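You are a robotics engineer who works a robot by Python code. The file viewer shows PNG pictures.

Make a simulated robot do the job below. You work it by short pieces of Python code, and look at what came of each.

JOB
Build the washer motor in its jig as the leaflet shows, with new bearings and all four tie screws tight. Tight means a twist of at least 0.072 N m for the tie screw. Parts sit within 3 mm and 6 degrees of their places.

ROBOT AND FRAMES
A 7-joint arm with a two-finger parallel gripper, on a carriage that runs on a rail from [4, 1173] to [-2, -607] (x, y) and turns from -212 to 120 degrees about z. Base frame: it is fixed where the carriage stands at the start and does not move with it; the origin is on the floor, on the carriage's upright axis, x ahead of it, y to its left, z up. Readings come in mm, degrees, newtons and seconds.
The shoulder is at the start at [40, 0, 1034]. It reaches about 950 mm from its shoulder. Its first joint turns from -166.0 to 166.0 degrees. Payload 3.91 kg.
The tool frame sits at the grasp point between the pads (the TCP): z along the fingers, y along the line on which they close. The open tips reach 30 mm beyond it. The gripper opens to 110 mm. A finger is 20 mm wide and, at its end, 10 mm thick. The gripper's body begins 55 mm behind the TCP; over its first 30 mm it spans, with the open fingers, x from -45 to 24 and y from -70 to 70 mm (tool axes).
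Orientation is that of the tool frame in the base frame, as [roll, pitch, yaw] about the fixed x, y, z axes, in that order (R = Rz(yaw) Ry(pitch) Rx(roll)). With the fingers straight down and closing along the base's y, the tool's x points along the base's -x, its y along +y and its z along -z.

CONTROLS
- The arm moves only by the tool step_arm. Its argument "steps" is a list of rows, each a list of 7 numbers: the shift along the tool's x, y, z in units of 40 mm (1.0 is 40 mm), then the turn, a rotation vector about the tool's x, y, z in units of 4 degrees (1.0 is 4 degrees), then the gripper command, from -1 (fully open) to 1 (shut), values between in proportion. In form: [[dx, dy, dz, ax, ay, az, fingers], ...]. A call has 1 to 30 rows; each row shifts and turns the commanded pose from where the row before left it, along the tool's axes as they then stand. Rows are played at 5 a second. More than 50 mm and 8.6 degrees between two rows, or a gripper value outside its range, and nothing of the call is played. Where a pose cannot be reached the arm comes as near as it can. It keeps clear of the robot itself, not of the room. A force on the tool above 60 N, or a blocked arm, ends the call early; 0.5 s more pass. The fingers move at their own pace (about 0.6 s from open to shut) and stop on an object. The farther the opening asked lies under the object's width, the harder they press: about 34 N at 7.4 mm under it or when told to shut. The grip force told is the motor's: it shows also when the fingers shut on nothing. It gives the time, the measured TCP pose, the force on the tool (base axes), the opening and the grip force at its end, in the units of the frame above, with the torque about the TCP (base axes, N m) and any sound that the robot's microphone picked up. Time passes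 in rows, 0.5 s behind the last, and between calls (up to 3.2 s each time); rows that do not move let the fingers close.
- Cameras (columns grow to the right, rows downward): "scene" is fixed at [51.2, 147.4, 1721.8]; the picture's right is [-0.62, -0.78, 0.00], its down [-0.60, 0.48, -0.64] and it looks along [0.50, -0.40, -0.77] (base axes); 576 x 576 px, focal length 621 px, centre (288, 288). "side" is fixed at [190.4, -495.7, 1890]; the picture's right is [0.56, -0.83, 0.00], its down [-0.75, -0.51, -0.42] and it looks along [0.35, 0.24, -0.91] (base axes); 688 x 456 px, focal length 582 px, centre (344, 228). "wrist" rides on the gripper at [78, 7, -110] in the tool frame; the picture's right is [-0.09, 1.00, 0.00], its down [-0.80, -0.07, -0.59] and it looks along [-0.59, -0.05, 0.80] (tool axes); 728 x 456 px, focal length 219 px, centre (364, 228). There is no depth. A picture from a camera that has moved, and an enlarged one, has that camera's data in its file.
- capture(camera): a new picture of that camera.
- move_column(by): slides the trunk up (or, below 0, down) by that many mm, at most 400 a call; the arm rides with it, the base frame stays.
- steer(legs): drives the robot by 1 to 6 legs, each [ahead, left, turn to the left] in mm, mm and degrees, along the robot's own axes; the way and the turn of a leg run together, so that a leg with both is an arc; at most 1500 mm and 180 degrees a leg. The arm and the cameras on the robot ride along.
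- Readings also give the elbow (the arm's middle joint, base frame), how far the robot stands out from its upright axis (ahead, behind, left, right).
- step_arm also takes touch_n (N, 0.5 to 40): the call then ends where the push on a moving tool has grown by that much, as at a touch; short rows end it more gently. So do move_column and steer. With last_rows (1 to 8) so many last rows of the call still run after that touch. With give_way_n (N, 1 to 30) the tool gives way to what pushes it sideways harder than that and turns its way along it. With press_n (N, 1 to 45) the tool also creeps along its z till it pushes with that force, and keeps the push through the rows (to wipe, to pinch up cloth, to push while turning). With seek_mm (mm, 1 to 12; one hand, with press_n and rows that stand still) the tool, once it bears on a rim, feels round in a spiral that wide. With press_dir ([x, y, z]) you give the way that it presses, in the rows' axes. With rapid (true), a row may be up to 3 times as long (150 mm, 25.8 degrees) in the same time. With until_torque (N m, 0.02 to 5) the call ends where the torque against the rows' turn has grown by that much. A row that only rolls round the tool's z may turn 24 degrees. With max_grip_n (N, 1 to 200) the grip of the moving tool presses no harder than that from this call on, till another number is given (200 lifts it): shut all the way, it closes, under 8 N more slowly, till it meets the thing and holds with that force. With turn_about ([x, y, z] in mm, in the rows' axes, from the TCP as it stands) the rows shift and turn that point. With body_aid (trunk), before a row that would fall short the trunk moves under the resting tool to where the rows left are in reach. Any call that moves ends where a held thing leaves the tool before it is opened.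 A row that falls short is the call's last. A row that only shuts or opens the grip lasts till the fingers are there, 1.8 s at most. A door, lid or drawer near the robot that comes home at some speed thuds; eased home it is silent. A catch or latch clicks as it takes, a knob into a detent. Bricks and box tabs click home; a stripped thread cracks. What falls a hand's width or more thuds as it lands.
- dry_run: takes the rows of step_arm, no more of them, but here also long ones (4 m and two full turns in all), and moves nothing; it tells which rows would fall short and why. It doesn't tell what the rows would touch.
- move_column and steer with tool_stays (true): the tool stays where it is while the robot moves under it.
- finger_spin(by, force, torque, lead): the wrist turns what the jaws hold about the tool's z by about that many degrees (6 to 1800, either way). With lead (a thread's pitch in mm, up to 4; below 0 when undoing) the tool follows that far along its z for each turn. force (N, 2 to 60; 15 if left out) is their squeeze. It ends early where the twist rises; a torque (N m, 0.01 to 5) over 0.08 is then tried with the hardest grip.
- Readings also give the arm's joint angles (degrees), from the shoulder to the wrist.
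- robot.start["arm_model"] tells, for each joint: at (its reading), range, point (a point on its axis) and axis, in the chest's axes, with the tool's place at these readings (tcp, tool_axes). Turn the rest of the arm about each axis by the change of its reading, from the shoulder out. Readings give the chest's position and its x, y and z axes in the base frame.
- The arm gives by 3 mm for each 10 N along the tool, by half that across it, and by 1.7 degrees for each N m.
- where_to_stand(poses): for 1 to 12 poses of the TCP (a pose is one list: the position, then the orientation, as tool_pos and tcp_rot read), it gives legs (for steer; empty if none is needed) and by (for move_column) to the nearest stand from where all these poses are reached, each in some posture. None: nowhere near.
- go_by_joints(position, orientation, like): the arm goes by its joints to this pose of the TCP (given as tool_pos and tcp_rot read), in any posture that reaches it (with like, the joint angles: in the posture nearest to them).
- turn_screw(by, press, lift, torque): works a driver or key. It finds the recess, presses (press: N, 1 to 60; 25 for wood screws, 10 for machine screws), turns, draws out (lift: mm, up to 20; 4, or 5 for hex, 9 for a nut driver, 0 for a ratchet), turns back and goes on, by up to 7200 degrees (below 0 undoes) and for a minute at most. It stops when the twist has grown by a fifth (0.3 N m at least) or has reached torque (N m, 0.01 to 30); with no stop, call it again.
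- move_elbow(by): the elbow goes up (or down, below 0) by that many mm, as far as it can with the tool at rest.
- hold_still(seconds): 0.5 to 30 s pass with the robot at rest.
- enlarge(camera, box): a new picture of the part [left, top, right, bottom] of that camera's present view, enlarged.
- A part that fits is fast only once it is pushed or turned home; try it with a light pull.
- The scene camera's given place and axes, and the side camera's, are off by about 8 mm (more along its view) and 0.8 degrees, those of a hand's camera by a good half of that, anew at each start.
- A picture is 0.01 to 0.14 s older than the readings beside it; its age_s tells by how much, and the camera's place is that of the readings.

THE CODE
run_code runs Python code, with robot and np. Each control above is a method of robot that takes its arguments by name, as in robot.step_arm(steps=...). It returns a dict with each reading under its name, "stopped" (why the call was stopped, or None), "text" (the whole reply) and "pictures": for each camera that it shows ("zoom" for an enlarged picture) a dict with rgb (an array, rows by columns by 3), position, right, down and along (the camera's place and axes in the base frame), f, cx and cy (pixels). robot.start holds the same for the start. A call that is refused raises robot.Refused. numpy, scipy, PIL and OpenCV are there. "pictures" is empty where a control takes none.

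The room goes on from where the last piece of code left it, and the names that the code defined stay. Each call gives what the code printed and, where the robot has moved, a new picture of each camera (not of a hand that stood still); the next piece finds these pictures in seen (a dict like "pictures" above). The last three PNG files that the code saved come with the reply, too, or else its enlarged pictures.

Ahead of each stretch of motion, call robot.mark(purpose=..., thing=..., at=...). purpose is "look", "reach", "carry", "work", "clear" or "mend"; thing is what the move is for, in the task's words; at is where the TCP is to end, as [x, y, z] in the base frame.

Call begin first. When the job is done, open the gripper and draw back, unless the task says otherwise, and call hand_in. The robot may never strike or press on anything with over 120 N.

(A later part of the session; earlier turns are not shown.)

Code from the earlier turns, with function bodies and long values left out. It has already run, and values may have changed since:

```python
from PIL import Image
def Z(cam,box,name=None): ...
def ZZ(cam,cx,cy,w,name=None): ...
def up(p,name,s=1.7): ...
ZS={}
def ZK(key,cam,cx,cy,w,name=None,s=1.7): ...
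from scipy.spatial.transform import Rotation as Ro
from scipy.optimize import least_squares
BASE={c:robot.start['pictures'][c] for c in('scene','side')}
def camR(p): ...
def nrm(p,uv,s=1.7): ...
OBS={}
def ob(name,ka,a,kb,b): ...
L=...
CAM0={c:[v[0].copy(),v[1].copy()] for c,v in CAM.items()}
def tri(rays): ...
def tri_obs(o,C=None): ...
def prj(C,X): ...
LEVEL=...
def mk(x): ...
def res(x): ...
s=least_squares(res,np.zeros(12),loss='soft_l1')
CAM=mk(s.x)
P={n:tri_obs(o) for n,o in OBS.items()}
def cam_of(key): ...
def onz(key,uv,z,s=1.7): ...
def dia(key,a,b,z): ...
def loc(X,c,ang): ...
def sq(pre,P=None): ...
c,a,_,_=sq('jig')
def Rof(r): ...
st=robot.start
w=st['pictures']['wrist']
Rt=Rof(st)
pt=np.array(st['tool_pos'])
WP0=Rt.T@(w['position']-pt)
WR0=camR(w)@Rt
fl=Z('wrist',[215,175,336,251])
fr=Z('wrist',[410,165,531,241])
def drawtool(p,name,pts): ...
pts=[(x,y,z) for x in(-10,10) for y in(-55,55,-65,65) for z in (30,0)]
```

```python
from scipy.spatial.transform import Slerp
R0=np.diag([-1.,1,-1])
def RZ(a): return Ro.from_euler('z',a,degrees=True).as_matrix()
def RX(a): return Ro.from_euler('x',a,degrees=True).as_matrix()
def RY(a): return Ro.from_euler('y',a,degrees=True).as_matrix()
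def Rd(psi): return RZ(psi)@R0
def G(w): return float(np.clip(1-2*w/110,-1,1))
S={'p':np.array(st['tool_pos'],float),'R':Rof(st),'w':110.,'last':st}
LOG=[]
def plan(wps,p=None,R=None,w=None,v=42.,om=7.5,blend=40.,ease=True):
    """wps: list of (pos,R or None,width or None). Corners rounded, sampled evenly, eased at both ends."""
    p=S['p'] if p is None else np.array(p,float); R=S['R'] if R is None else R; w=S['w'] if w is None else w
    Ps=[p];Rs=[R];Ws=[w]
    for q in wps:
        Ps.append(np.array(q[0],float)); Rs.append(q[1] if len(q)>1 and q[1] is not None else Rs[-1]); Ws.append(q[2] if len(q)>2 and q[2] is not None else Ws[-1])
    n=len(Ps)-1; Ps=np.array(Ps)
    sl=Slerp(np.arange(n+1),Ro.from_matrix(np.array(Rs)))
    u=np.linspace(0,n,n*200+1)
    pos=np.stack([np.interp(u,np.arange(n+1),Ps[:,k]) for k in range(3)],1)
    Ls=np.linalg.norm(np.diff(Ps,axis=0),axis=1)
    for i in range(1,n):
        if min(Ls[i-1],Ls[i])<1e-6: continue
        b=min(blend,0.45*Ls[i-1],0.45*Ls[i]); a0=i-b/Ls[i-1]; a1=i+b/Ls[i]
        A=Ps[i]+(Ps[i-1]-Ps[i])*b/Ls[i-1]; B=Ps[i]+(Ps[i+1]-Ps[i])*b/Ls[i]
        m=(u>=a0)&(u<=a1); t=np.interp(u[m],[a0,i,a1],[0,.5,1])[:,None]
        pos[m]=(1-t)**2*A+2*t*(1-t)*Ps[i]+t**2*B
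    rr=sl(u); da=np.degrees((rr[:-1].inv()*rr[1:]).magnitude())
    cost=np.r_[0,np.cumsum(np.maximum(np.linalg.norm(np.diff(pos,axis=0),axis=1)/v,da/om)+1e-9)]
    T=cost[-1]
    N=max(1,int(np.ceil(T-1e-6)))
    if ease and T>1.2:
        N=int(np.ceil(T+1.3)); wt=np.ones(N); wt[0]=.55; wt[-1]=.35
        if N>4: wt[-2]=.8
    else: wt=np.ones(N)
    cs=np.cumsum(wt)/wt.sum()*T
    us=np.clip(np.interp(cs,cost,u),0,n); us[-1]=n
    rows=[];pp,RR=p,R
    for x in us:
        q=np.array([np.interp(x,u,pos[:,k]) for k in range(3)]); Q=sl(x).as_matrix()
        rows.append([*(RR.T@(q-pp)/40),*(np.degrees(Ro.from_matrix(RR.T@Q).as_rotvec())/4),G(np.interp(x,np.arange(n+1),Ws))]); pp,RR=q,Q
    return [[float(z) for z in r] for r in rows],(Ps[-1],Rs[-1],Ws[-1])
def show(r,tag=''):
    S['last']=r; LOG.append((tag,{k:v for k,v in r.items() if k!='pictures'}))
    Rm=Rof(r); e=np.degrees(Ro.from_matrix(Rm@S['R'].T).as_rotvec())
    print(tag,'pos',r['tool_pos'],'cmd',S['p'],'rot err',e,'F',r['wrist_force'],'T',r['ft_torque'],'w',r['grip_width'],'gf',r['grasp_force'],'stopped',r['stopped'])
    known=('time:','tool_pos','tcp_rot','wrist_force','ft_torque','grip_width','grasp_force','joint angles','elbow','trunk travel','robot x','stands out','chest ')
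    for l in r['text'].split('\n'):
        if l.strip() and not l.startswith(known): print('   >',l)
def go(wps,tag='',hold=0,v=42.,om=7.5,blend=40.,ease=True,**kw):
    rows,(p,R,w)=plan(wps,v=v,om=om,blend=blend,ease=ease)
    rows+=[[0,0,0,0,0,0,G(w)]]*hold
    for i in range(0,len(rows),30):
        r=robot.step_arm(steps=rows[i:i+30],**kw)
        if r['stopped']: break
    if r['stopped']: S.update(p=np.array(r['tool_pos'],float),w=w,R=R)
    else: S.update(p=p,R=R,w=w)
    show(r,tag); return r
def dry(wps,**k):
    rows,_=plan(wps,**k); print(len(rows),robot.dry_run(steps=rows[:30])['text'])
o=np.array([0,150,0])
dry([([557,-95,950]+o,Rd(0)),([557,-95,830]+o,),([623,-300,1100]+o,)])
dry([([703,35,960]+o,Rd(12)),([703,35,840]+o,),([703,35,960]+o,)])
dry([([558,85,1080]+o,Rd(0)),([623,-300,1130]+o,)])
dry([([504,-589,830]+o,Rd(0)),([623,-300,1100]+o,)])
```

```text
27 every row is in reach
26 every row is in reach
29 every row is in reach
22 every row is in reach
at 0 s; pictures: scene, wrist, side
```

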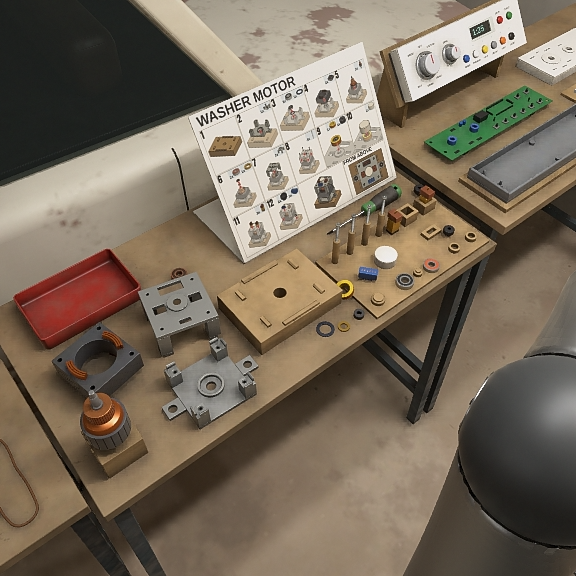

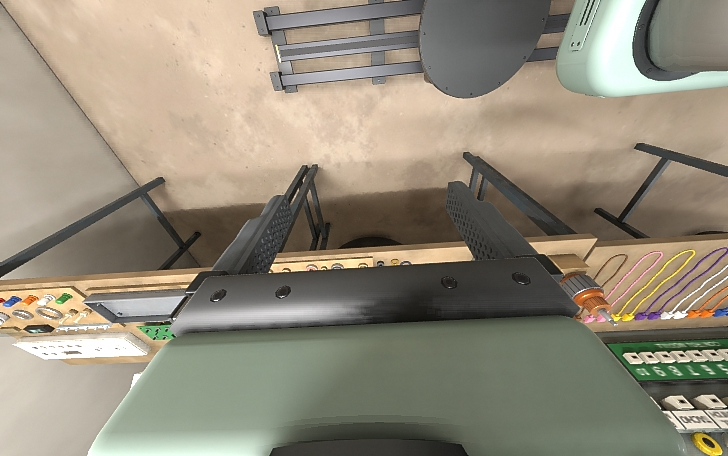

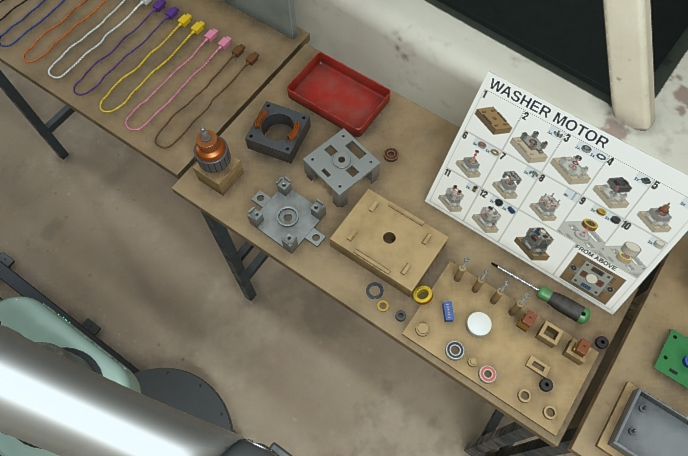

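```python
robot.mark(purpose='reach',thing='lower end shield',at=[557,-95,900])
r=robot.steer(legs=[[0,-150,0]],tool_stays=True)
S.update(p=np.array(r['tool_pos'],float),R=Rof(r)); show(r,'steer'); print(r['robot x, y, heading'],r['chest position'])
r=go([([520,-130,990],Rd(-3),80),([557,-95,900],Rd(-3),70)],'hover',blend=80)
print(r['joint angles'],r['chest position'])
```

```text
steer pos [148.1, -410.1, 1119.5] cmd [ 148.1 -410.1 1119.5] rot err [0. 0. 0.] F [-0.2, 0.2, -0.1] T [0.02, 0.04, -0.01] w 110.0 gf 0.0 stopped None
[1.5, -149.1, 0.1] [-0.9, -149.9, 1034.1]
hover pos [556.0, -93.5, 897.9] cmd [557. -95. 900.] rot err [0.01 0.1  0.1 ] F [0.2, 0.0, 0.4] T [0.01, -0.04, 0.01] w 70.4 gf 0.1 stopped None
   > joints allow a turn about the tool's z of: [210.0, -230.0]
[7.2, 34.3, 17.4, 101.7, -13.5, 46.1, 19.8] [-1.2, -150.8, 1032.8]
at 7 s; pictures: scene, wrist, side
```

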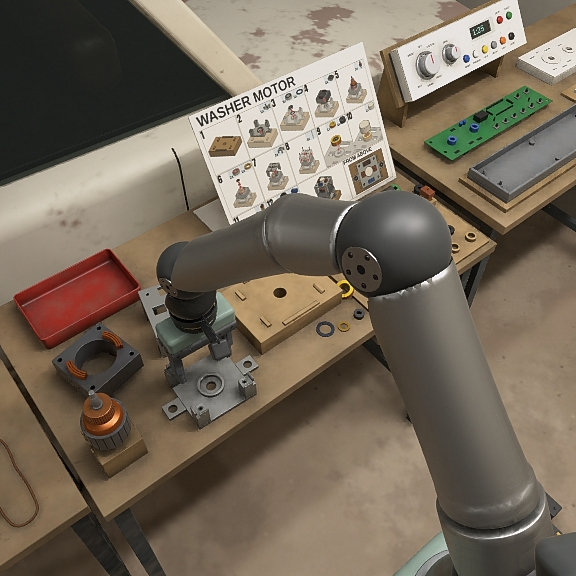

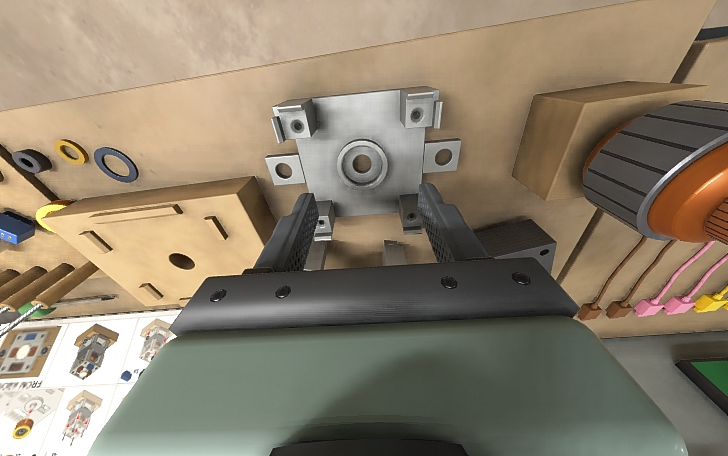

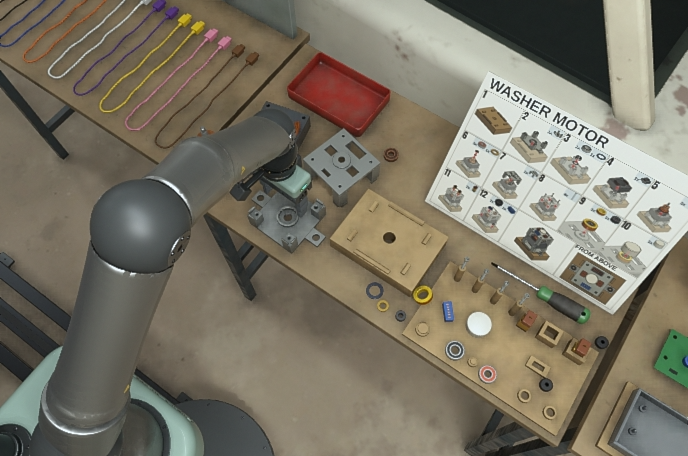

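```python
POSE={}
def WZ(key,cx,cy,w,name=None):
    h=w*456/728
    p=Z('wrist',[int(cx-w/2),int(cy-h/2),int(cx+w/2),int(cy+h/2)]); ZS[key]=p
    if name: up(p,name)
    return p
POSE['h1']=S['last']
WZ('h1_a',362,162,240,'a.png')
WZ('h1_b',145,215,270,'b.png')
WZ('h1_c',540,180,240,'c.png')
```

```text
at 7 s; pictures: a.png, b.png, c.png
```

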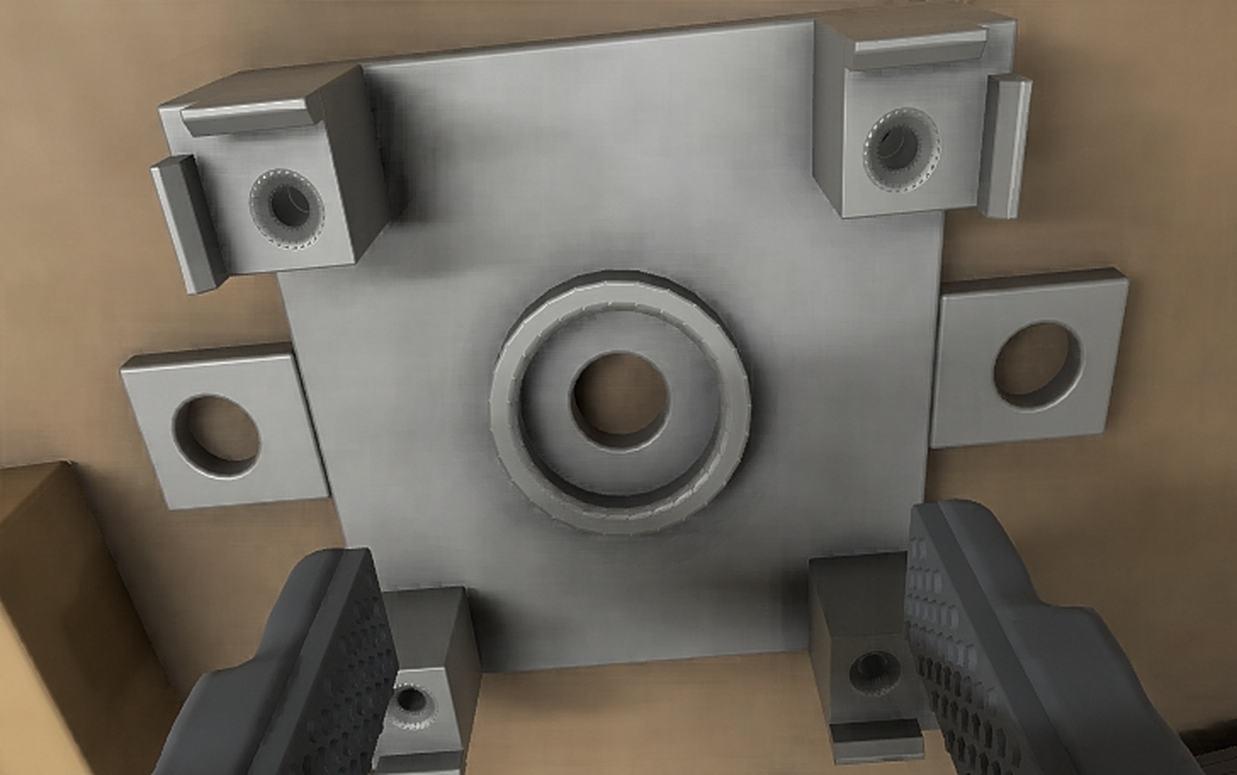

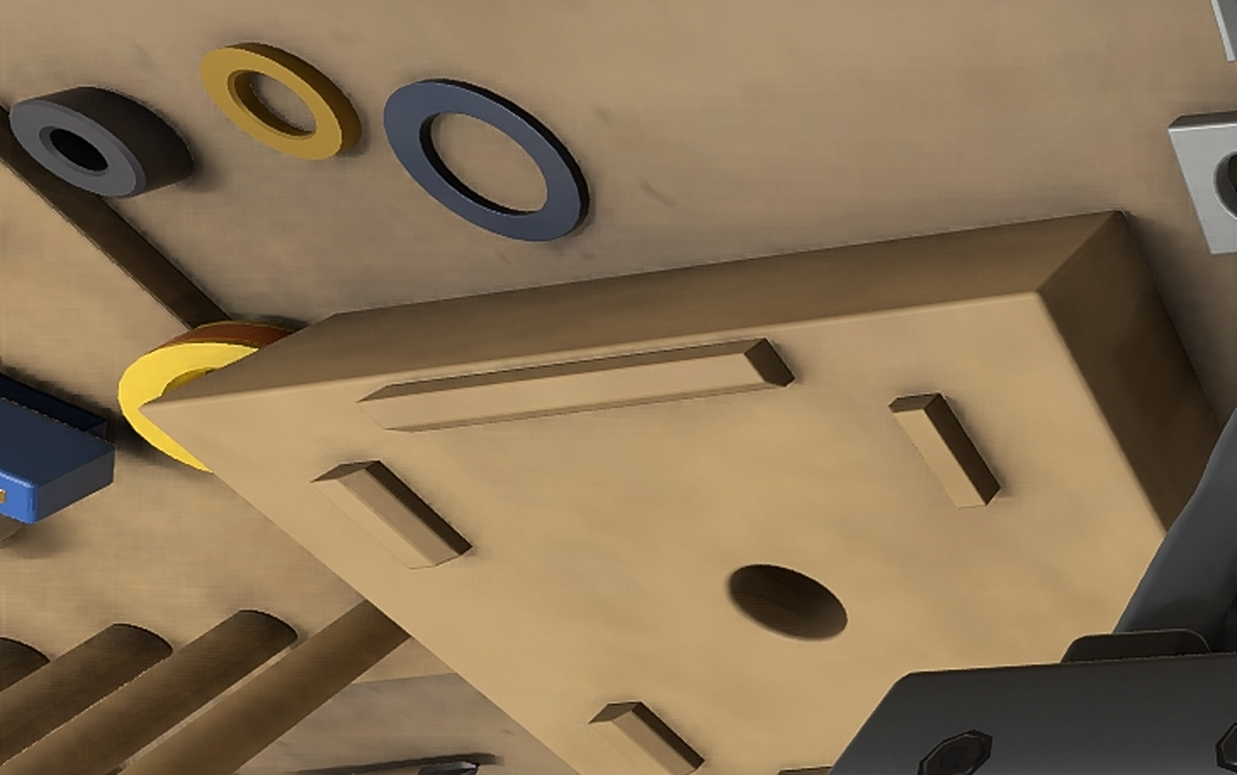

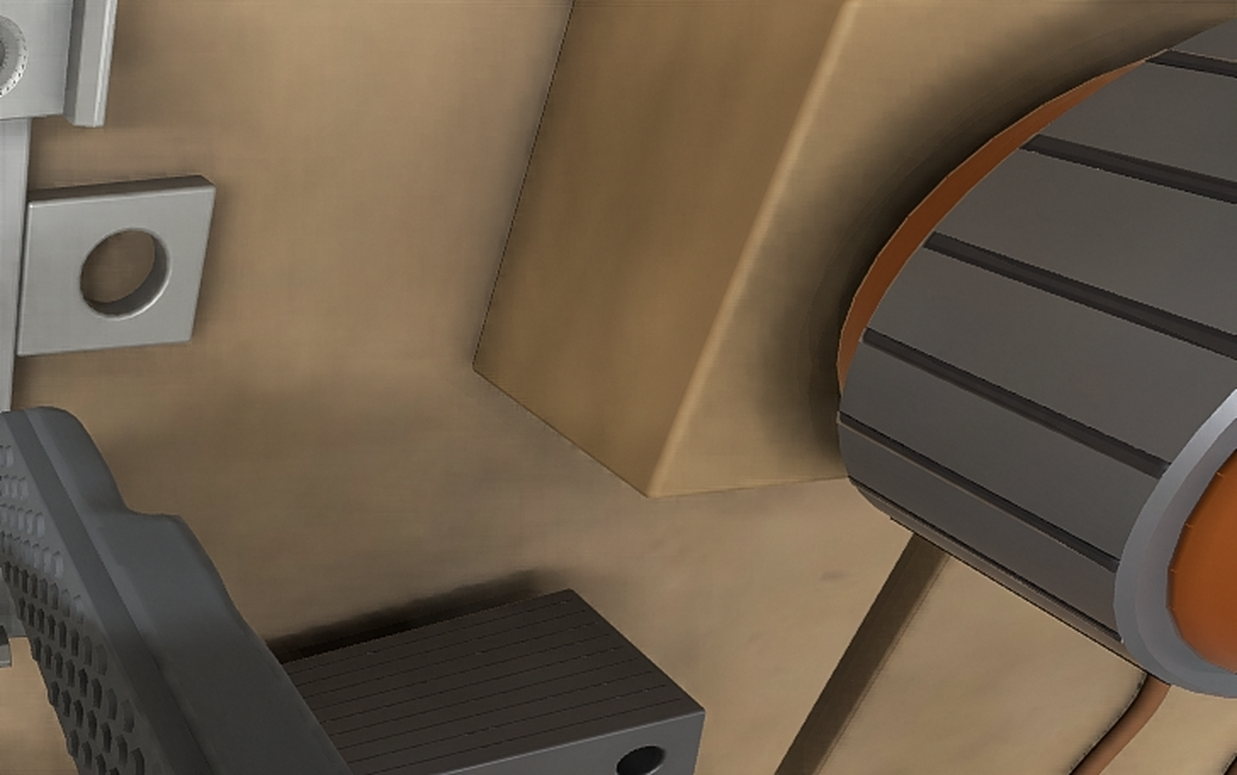

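```python
ZK('sc_h1','scene',200,360,96,'a.png')
ZK('sd_h1','side',285,200,116,'b.png')
```

```text
at 7 s; pictures: a.png, b.png
```

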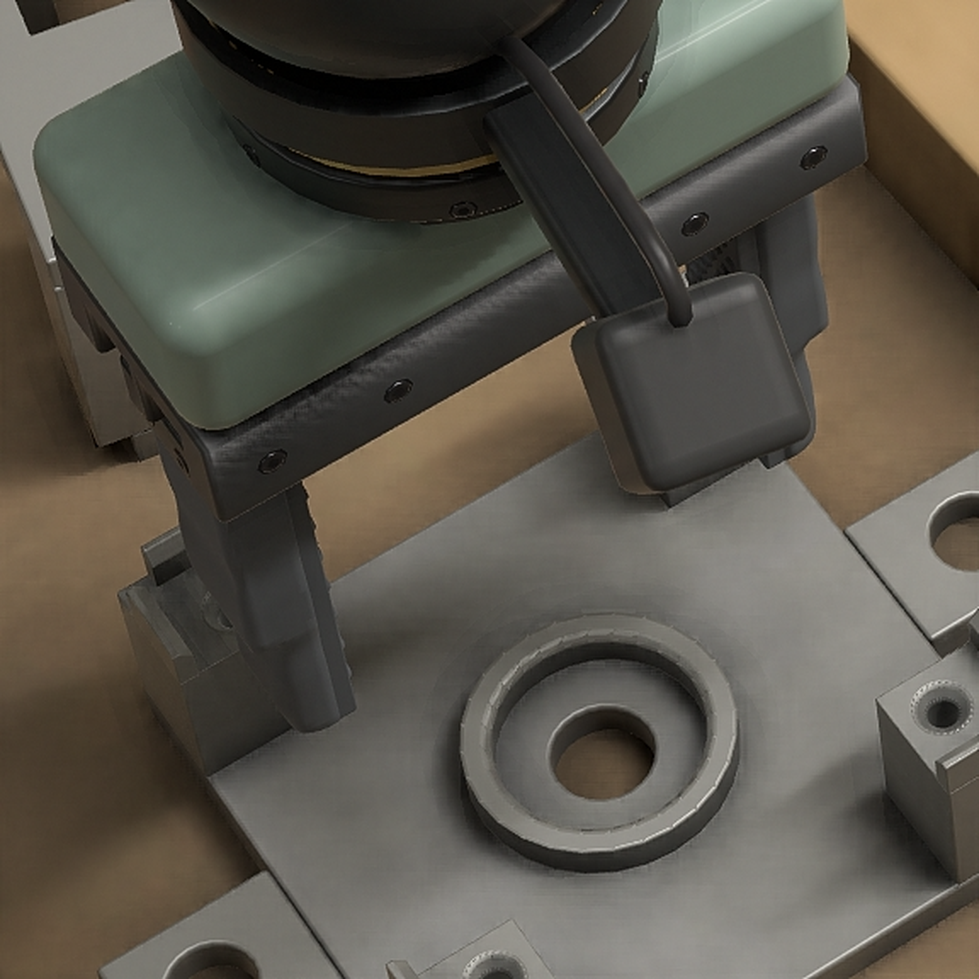

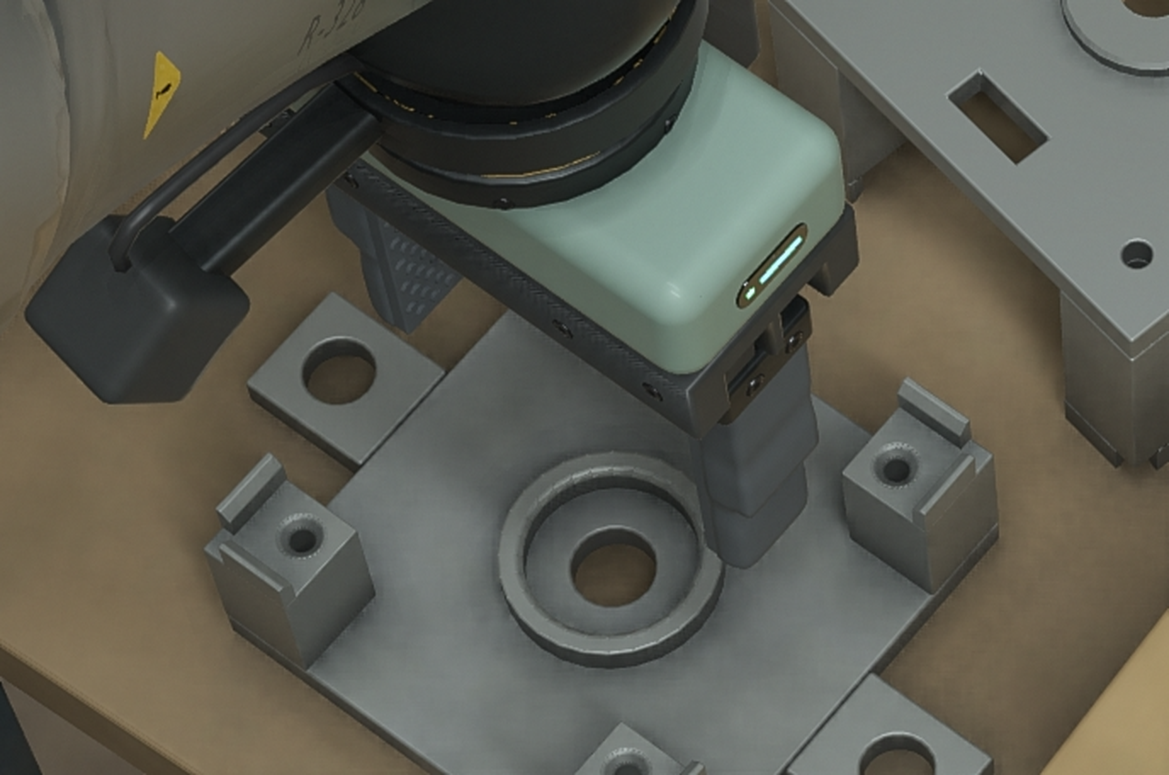

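```python
WZ('h1_d',262,270,160,'a.png')
WZ('h1_e',478,260,160,'b.png')
WZ('h1_f',367,215,150,'c.png')
```

```text
at 7 s; pictures: a.png, b.png, c.png
```

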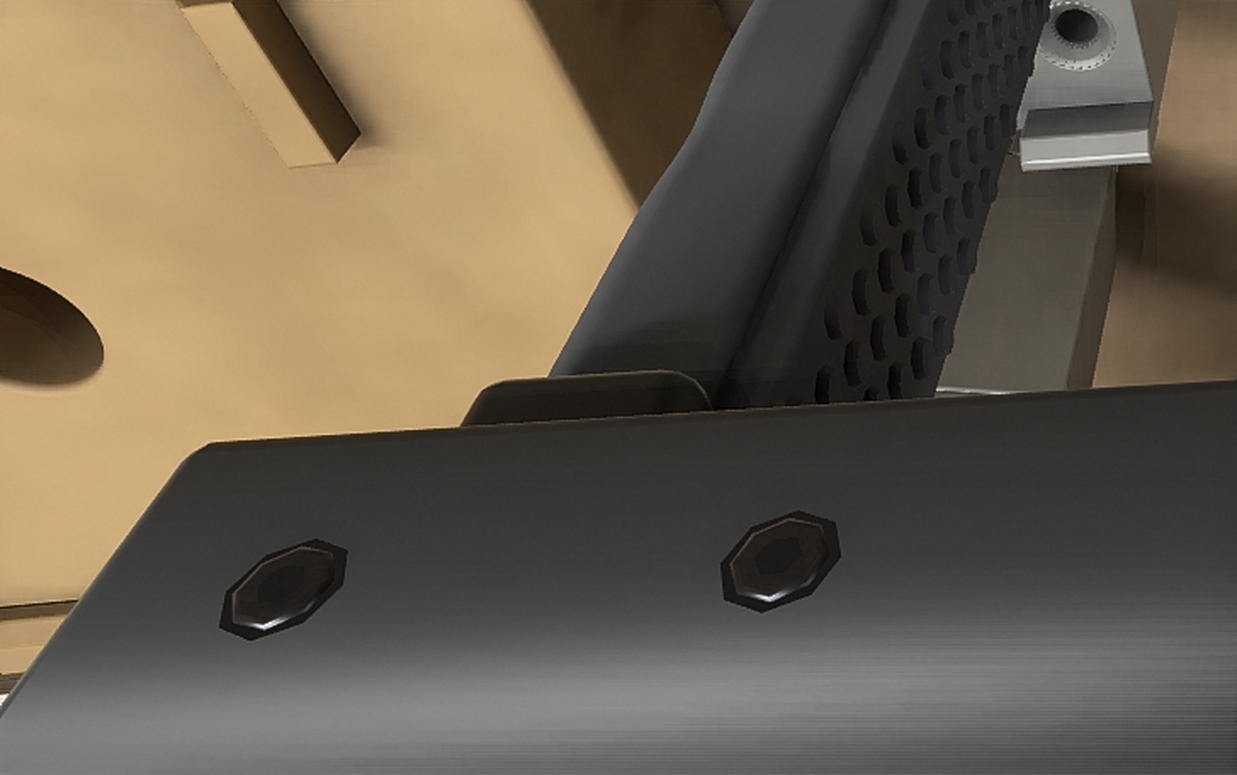

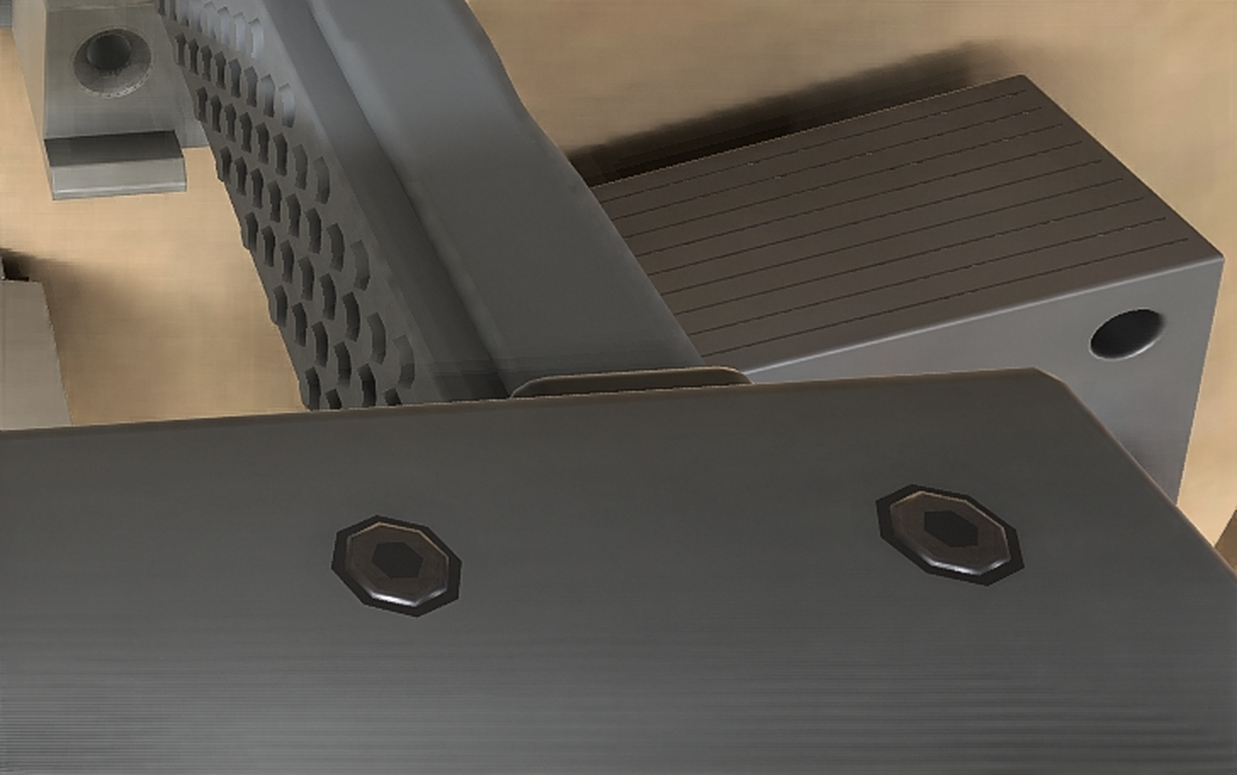

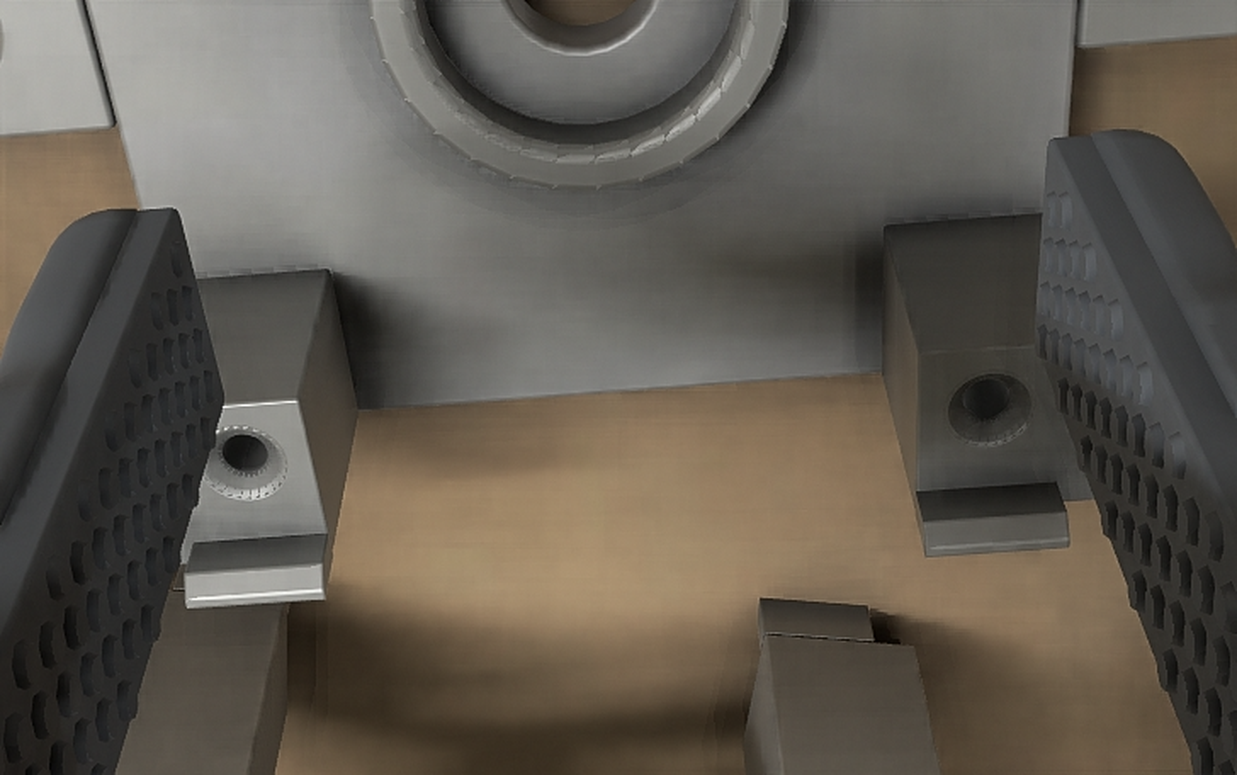

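```python
from scipy.sparse import lil_matrix
BO=[] # (cam,pose,name,xy,sigma)
for n,o_ in OBS.items():
    if n in('coil','dtip'): continue
    for c in o_: BO.append((c,None,n,o_[c],1.0/(5600 if n not in('jigDb','rbDb','rbCb','jigB','jigC','jigA','jigD','brgK','scr1') else 2500)))
def wob(pose,key,d,sig=1.0):
    for n,uv in d.items(): BO.append(('wrist',pose,n,nrm(ZS[key],uv),sig/(1.7*ZS[key]['f'])))
def fob(pose,key,d,sig=1.0):
    for n,uv in d.items(): BO.append((cam_of(key),pose,n,nrm(ZS[key],uv),sig/(1.7*ZS[key]['f'])))
POSE['h0']=st; WID={'h0':110.,'h1':70.}
ZS['w0_z']={'rgb':np.zeros((456,728,3)),'f':218.9*728/380,'cx':364+(364-370)*728/380,'cy':228+(228-235)*728/380}
wob('h0','w0_z',{'mag':(653,478),'brass':(699,472),'bdD':(627,457)},2.5)
wob('h0','w0_l',{'T:padLn':(722,202),'T:padLf':(802,438)},2.)
wob('h0','w0_r',{'T:padRn':(393,175),'T:padRf':(355,428)},2.)
wob('h1','h1_a',{'lowC':(287,209),'lowD':(902,150),'earM':(217,436),'earP':(1038,365),'seat':(620,409)},1.2)
wob('h1','h1_a',{'earM2':(121,370),'earM1':(169,509),'earP2':(1128,279),'earP1':(1105,432)},2.5)
wob('h1','h1_f',{'lowB':(245,462),'lowA':(989,409)},2.)
wob('h1','h1_f',{'T:padLn':(177,207),'T:padLf':(224,403),'T:padRn':(1049,139),'T:padRf':(1036,334)},2.)
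wob('h1','h1_b',{'mag':(76,149),'brass':(271,103),'wave':(482,161),'jigH':(786,602)},1.5)
wob('h1','h1_b',{'jigC':(140,407),'jigD':(1036,292),'jigDb':(1120,210)},3)
wob('h1','h1_e',{'stD':(1127,334)},2)
wob('h1','h1_e',{'T:bPi':(397,560),'T:bPo':(951,529)},1.5)
wob('h1','h1_d',{'T:bMi':(780,555),'T:bMo':(282,584)},2)
fob('h1','sc_h1',{'T:bPo':(273,461),'T:bPi':(399,390),'T:bMi':(696,224),'T:bMo':(815,157)})
fob('h1','sd_h1',{'T:bPi':(350,179),'T:bMi':(562,327),'T:bMo':(652,390)},1.5)
fob('h1','sc_h1',{'T:padRn':(356,708)},2);fob('h1','sd_h1',{'T:padRn':(410,335)},2)
def toolpt(n,pose,t):
    n=n[2:]
    if n[0]=='b': return np.array([t[0],(1 if n[1]=='P' else -1)*(t[2] if n[2]=='i' else t[3]),t[1]])
    return np.array([t[4]*(1 if n[4]=='n' else -1),(WID[pose]/2+t[6])*(1 if n[3]=='R' else -1),t[5]])
def rv(x): return Ro.from_rotvec(np.radians(x)).as_matrix()
SOL={}
def bundle(verbose=True):
    global CAM,WP,WR,P,HP,TP
    names=sorted({b[2] for b in BO if not b[2].startswith('T:')}); poses=sorted({b[1] for b in BO if b[1]})
    ip={n:25+6*len(poses)+3*i for i,n in enumerate(names)}; ih={k:25+6*i for i,k in enumerate(poses)}
    x0=np.zeros(25+6*len(poses)+3*len(names)); x0[:25]=SOL.get('g',np.r_[s.x,np.zeros(6),[23,-63,28,56,10,30,0]])
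    for k in poses: x0[ih[k]:ih[k]+6]=SOL.get(k,np.zeros(6))
    for n in names: x0[ip[n]:ip[n]+3]=P[n]
    Hr={k:(np.array(POSE[k]['tool_pos'],float),Rof(POSE[k])) for k in poses}
    def un(x):
        return mk(x[:12]),WP0+x[12:15],WR0@rv(x[15:18]).T,{k:(Hr[k][0]+x[ih[k]:ih[k]+3],rv(x[ih[k]+3:ih[k]+6])@Hr[k][1]) for k in poses}
    def f(x):
        C,wp,wr,H=un(x);r=[]
        for c,k,n,xy,sg in BO:
            if n.startswith('T:'):
                X=toolpt(n,k,x[18:25])
                q=prj((wp,wr),X) if c=='wrist' else prj(C[c],H[k][0]+H[k][1]@X)
            else:
                X=x[ip[n]:ip[n]+3]
                q=prj((wp,wr),H[k][1].T@(X-H[k][0])) if c=='wrist' else prj(C[c],X)
            r+=list((q-xy)/sg)
        for g in LEVEL:
            z=np.array([x[ip[n]+2] for n in g]); r+=list((z-z.mean())/0.4)
        r+=list(x[[0,1,2,6,7,8]]/7)+list(x[[3,4,5,9,10,11]]/0.6)+list(x[12:15]/4)+list(x[15:18]/0.4)
        r+=[(x[22]-10)/0.3,(x[23]-30)/0.3,x[24]/0.3]
        for k in poses: r+=list(x[ih[k]:ih[k]+3]/0.7)+list(x[ih[k]+3:ih[k]+6]/0.1)
        return np.array(r)
    q=least_squares(f,x0,loss='soft_l1',f_scale=2,x_scale='jac'); x=q.x
    CAM,WP,WR,HP=un(x); TP=x[18:25]; SOL['g']=x[:25]
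    for k in poses: SOL[k]=x[ih[k]:ih[k]+6]
    for n in names: P[n]=x[ip[n]:ip[n]+3]
    print('cost',q.cost,'n',len(q.fun),'cams',x[:12],'wrist',x[12:18],'tool',x[18:25])
    for k in poses: print(k,SOL[k],HP[k][0])
    for i,b in enumerate(BO):
        e=q.fun[2*i:2*i+2]
        if np.linalg.norm(e)>3: print('  out',b[:3],e)
bundle()
for k in('low','jig','st','up','upc'): print(k,sq(k))
for n in('seat','earP','jigH','jigDb','rbCb','wave','bdD'): print(n,P[n])
```

```text
cost 65.20643579200082 n 392 cams [-9.35 -4.96  9.83 -0.04 -0.08 -0.13 -0.8   2.32 -5.23  0.27  0.2   0.48] wrist [ 0.28 -3.54  0.29 -0.01 -0.12 -0.27] tool [ 24.91 -66.66  25.27  46.13   9.92  30.     2.1 ]
h0 [ 0.31  0.09  0.33  0.01 -0.08  0.01] [ 150.21 -412.11 1119.23]
h1 [-0.22 -0.06 -0.37  0.    0.07 -0.05] [555.78 -93.56 897.53]
  out ('wrist', 'h1', 'seat') [-0.72  3.3 ]
  out ('wrist', 'h1', 'T:padRf') [-0.53  3.52]
  out ('side', 'h1', 'T:padRn') [3.84 1.63]
low (array([549.27, -96.23, 839.46]), np.float64(-2.8044443800287295), np.float64(84.25129429992691), np.float64(84.24043678622874))
jig (array([ 615.87, -298.84,  840.25]), np.float64(-0.16352734447030862), np.float64(135.2867305954241), np.float64(189.15015311134144))
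st (array([693.23,  34.71, 852.53]), np.float64(12.46822803315717), np.float64(84.17419921111821), np.float64(84.27324361514027))
up (array([ 695.2 , -129.77,  865.31]), np.float64(-13.439209598693452), np.float64(84.2797113830264), np.float64(84.37929827932463))
upc (array([ 694.99, -130.08,  865.02]), np.float64(-13.37614771891887), np.float64(111.39440412492772), np.float64(111.46085065505487))
seat [549.   -96.28 815.51]
earP [553.11 -21.94 808.76]
jigH [ 615.91 -298.78  840.7 ]
jigDb [ 548.66 -203.69  802.3 ]
rbCb [514.73  48.46 802.28]
wave [ 520.34 -329.38  803.69]
bdD [ 477.45 -419.07  807.92]
at 7 s; pictures: none, as the robot has not moved
```

```python
import inspect
_src=None
S['p']=HP['h1'][0].copy(); S['R']=HP['h1'][1].copy()
robot.mark(purpose='reach',thing='lower end shield',at=[549.2,-96.2,841])
r=go([([549.2,-96.2,870],Rd(-2.8),62),([549.2,-96.2,841],None,58)],'down',v=30)
POSE['h2']=r; WID['h2']=58.
WZ('h2_a',367,185,330,'a.png')
WZ('h2_b',367,212,130,'b.png')
```

```text
down pos [553.0, -96.9, 843.2] cmd [549.2 -96.2 841. ] rot err [ 0.39 -0.22 -0.1 ] F [0.8, -0.5, 0.3] T [0.02, -0.01, -0.01] w 58.2 gf 0.2 stopped None
   > joints allow a turn about the tool's z of: [210.0, -230.0]
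at 9 s; pictures: scene, wrist, side, a.png, b.png
```

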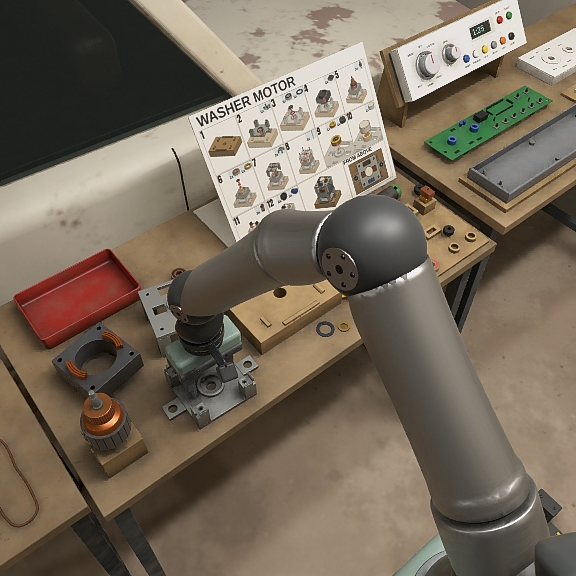

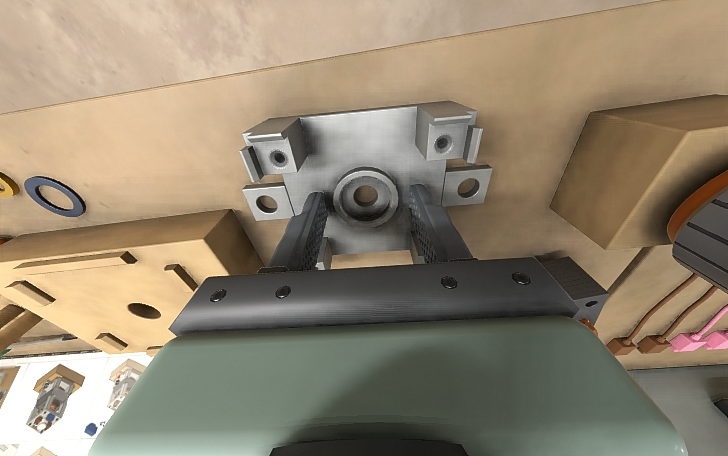

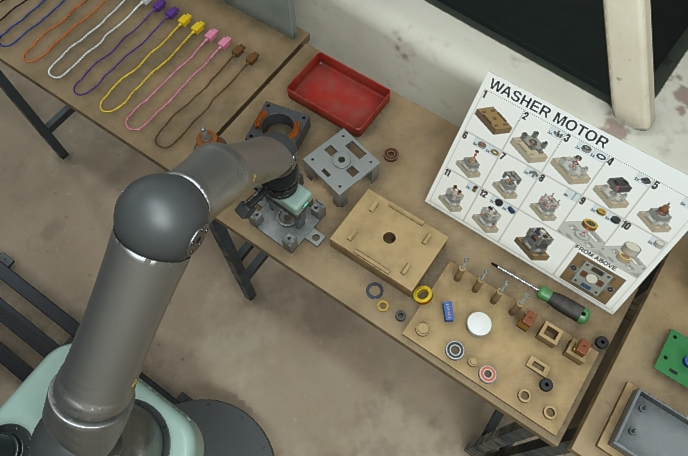

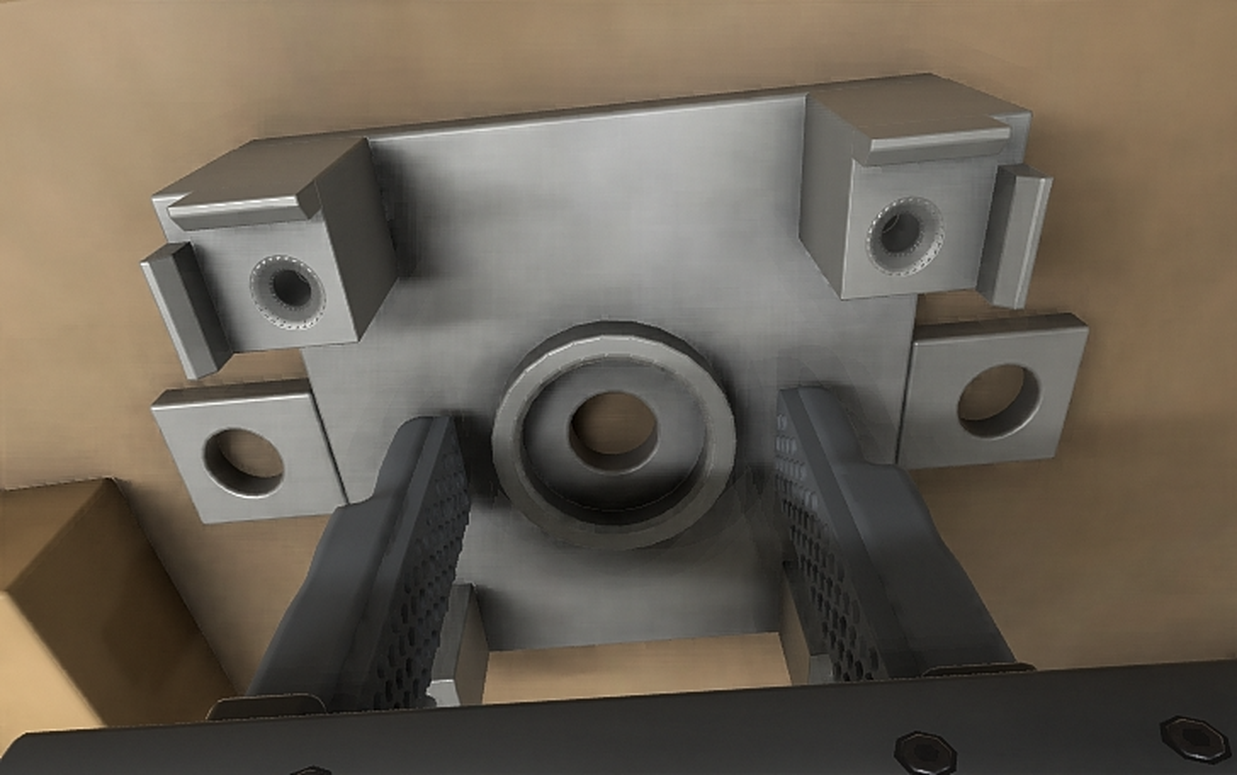

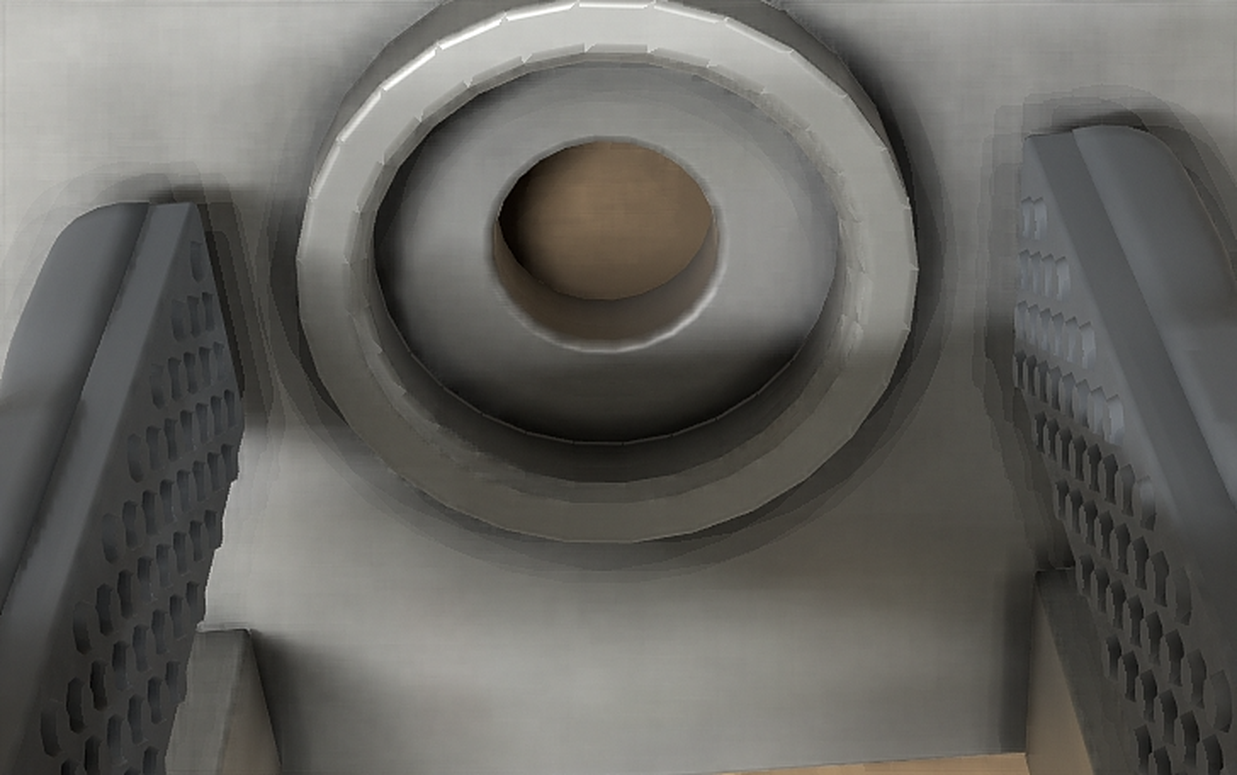

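```python
wob('h2','h2_a',{'lowC':(288,292),'lowD':(905,237),'earM':(244,461),'earP':(999,401)},1.2)
wob('h2','h2_a',{'earM2':(151,406),'earM1':(203,523),'earP2':(1089,327),'earP1':(1055,456)},2.5)
wob('h2','h2_b',{'T:padLn':(196,202),'T:padRn':(1026,136)},2.)
BO[:]=[b for b in BO if not(b[0]=='wrist' and b[2]=='seat')]
WZ('h2_c',110,250,220,'a.png')
WZ('h2_d',590,210,220,'b.png')
ZK('sc_h2','scene',205,365,96,'c.png')
```

```text
at 9 s; pictures: a.png, b.png, c.png
```

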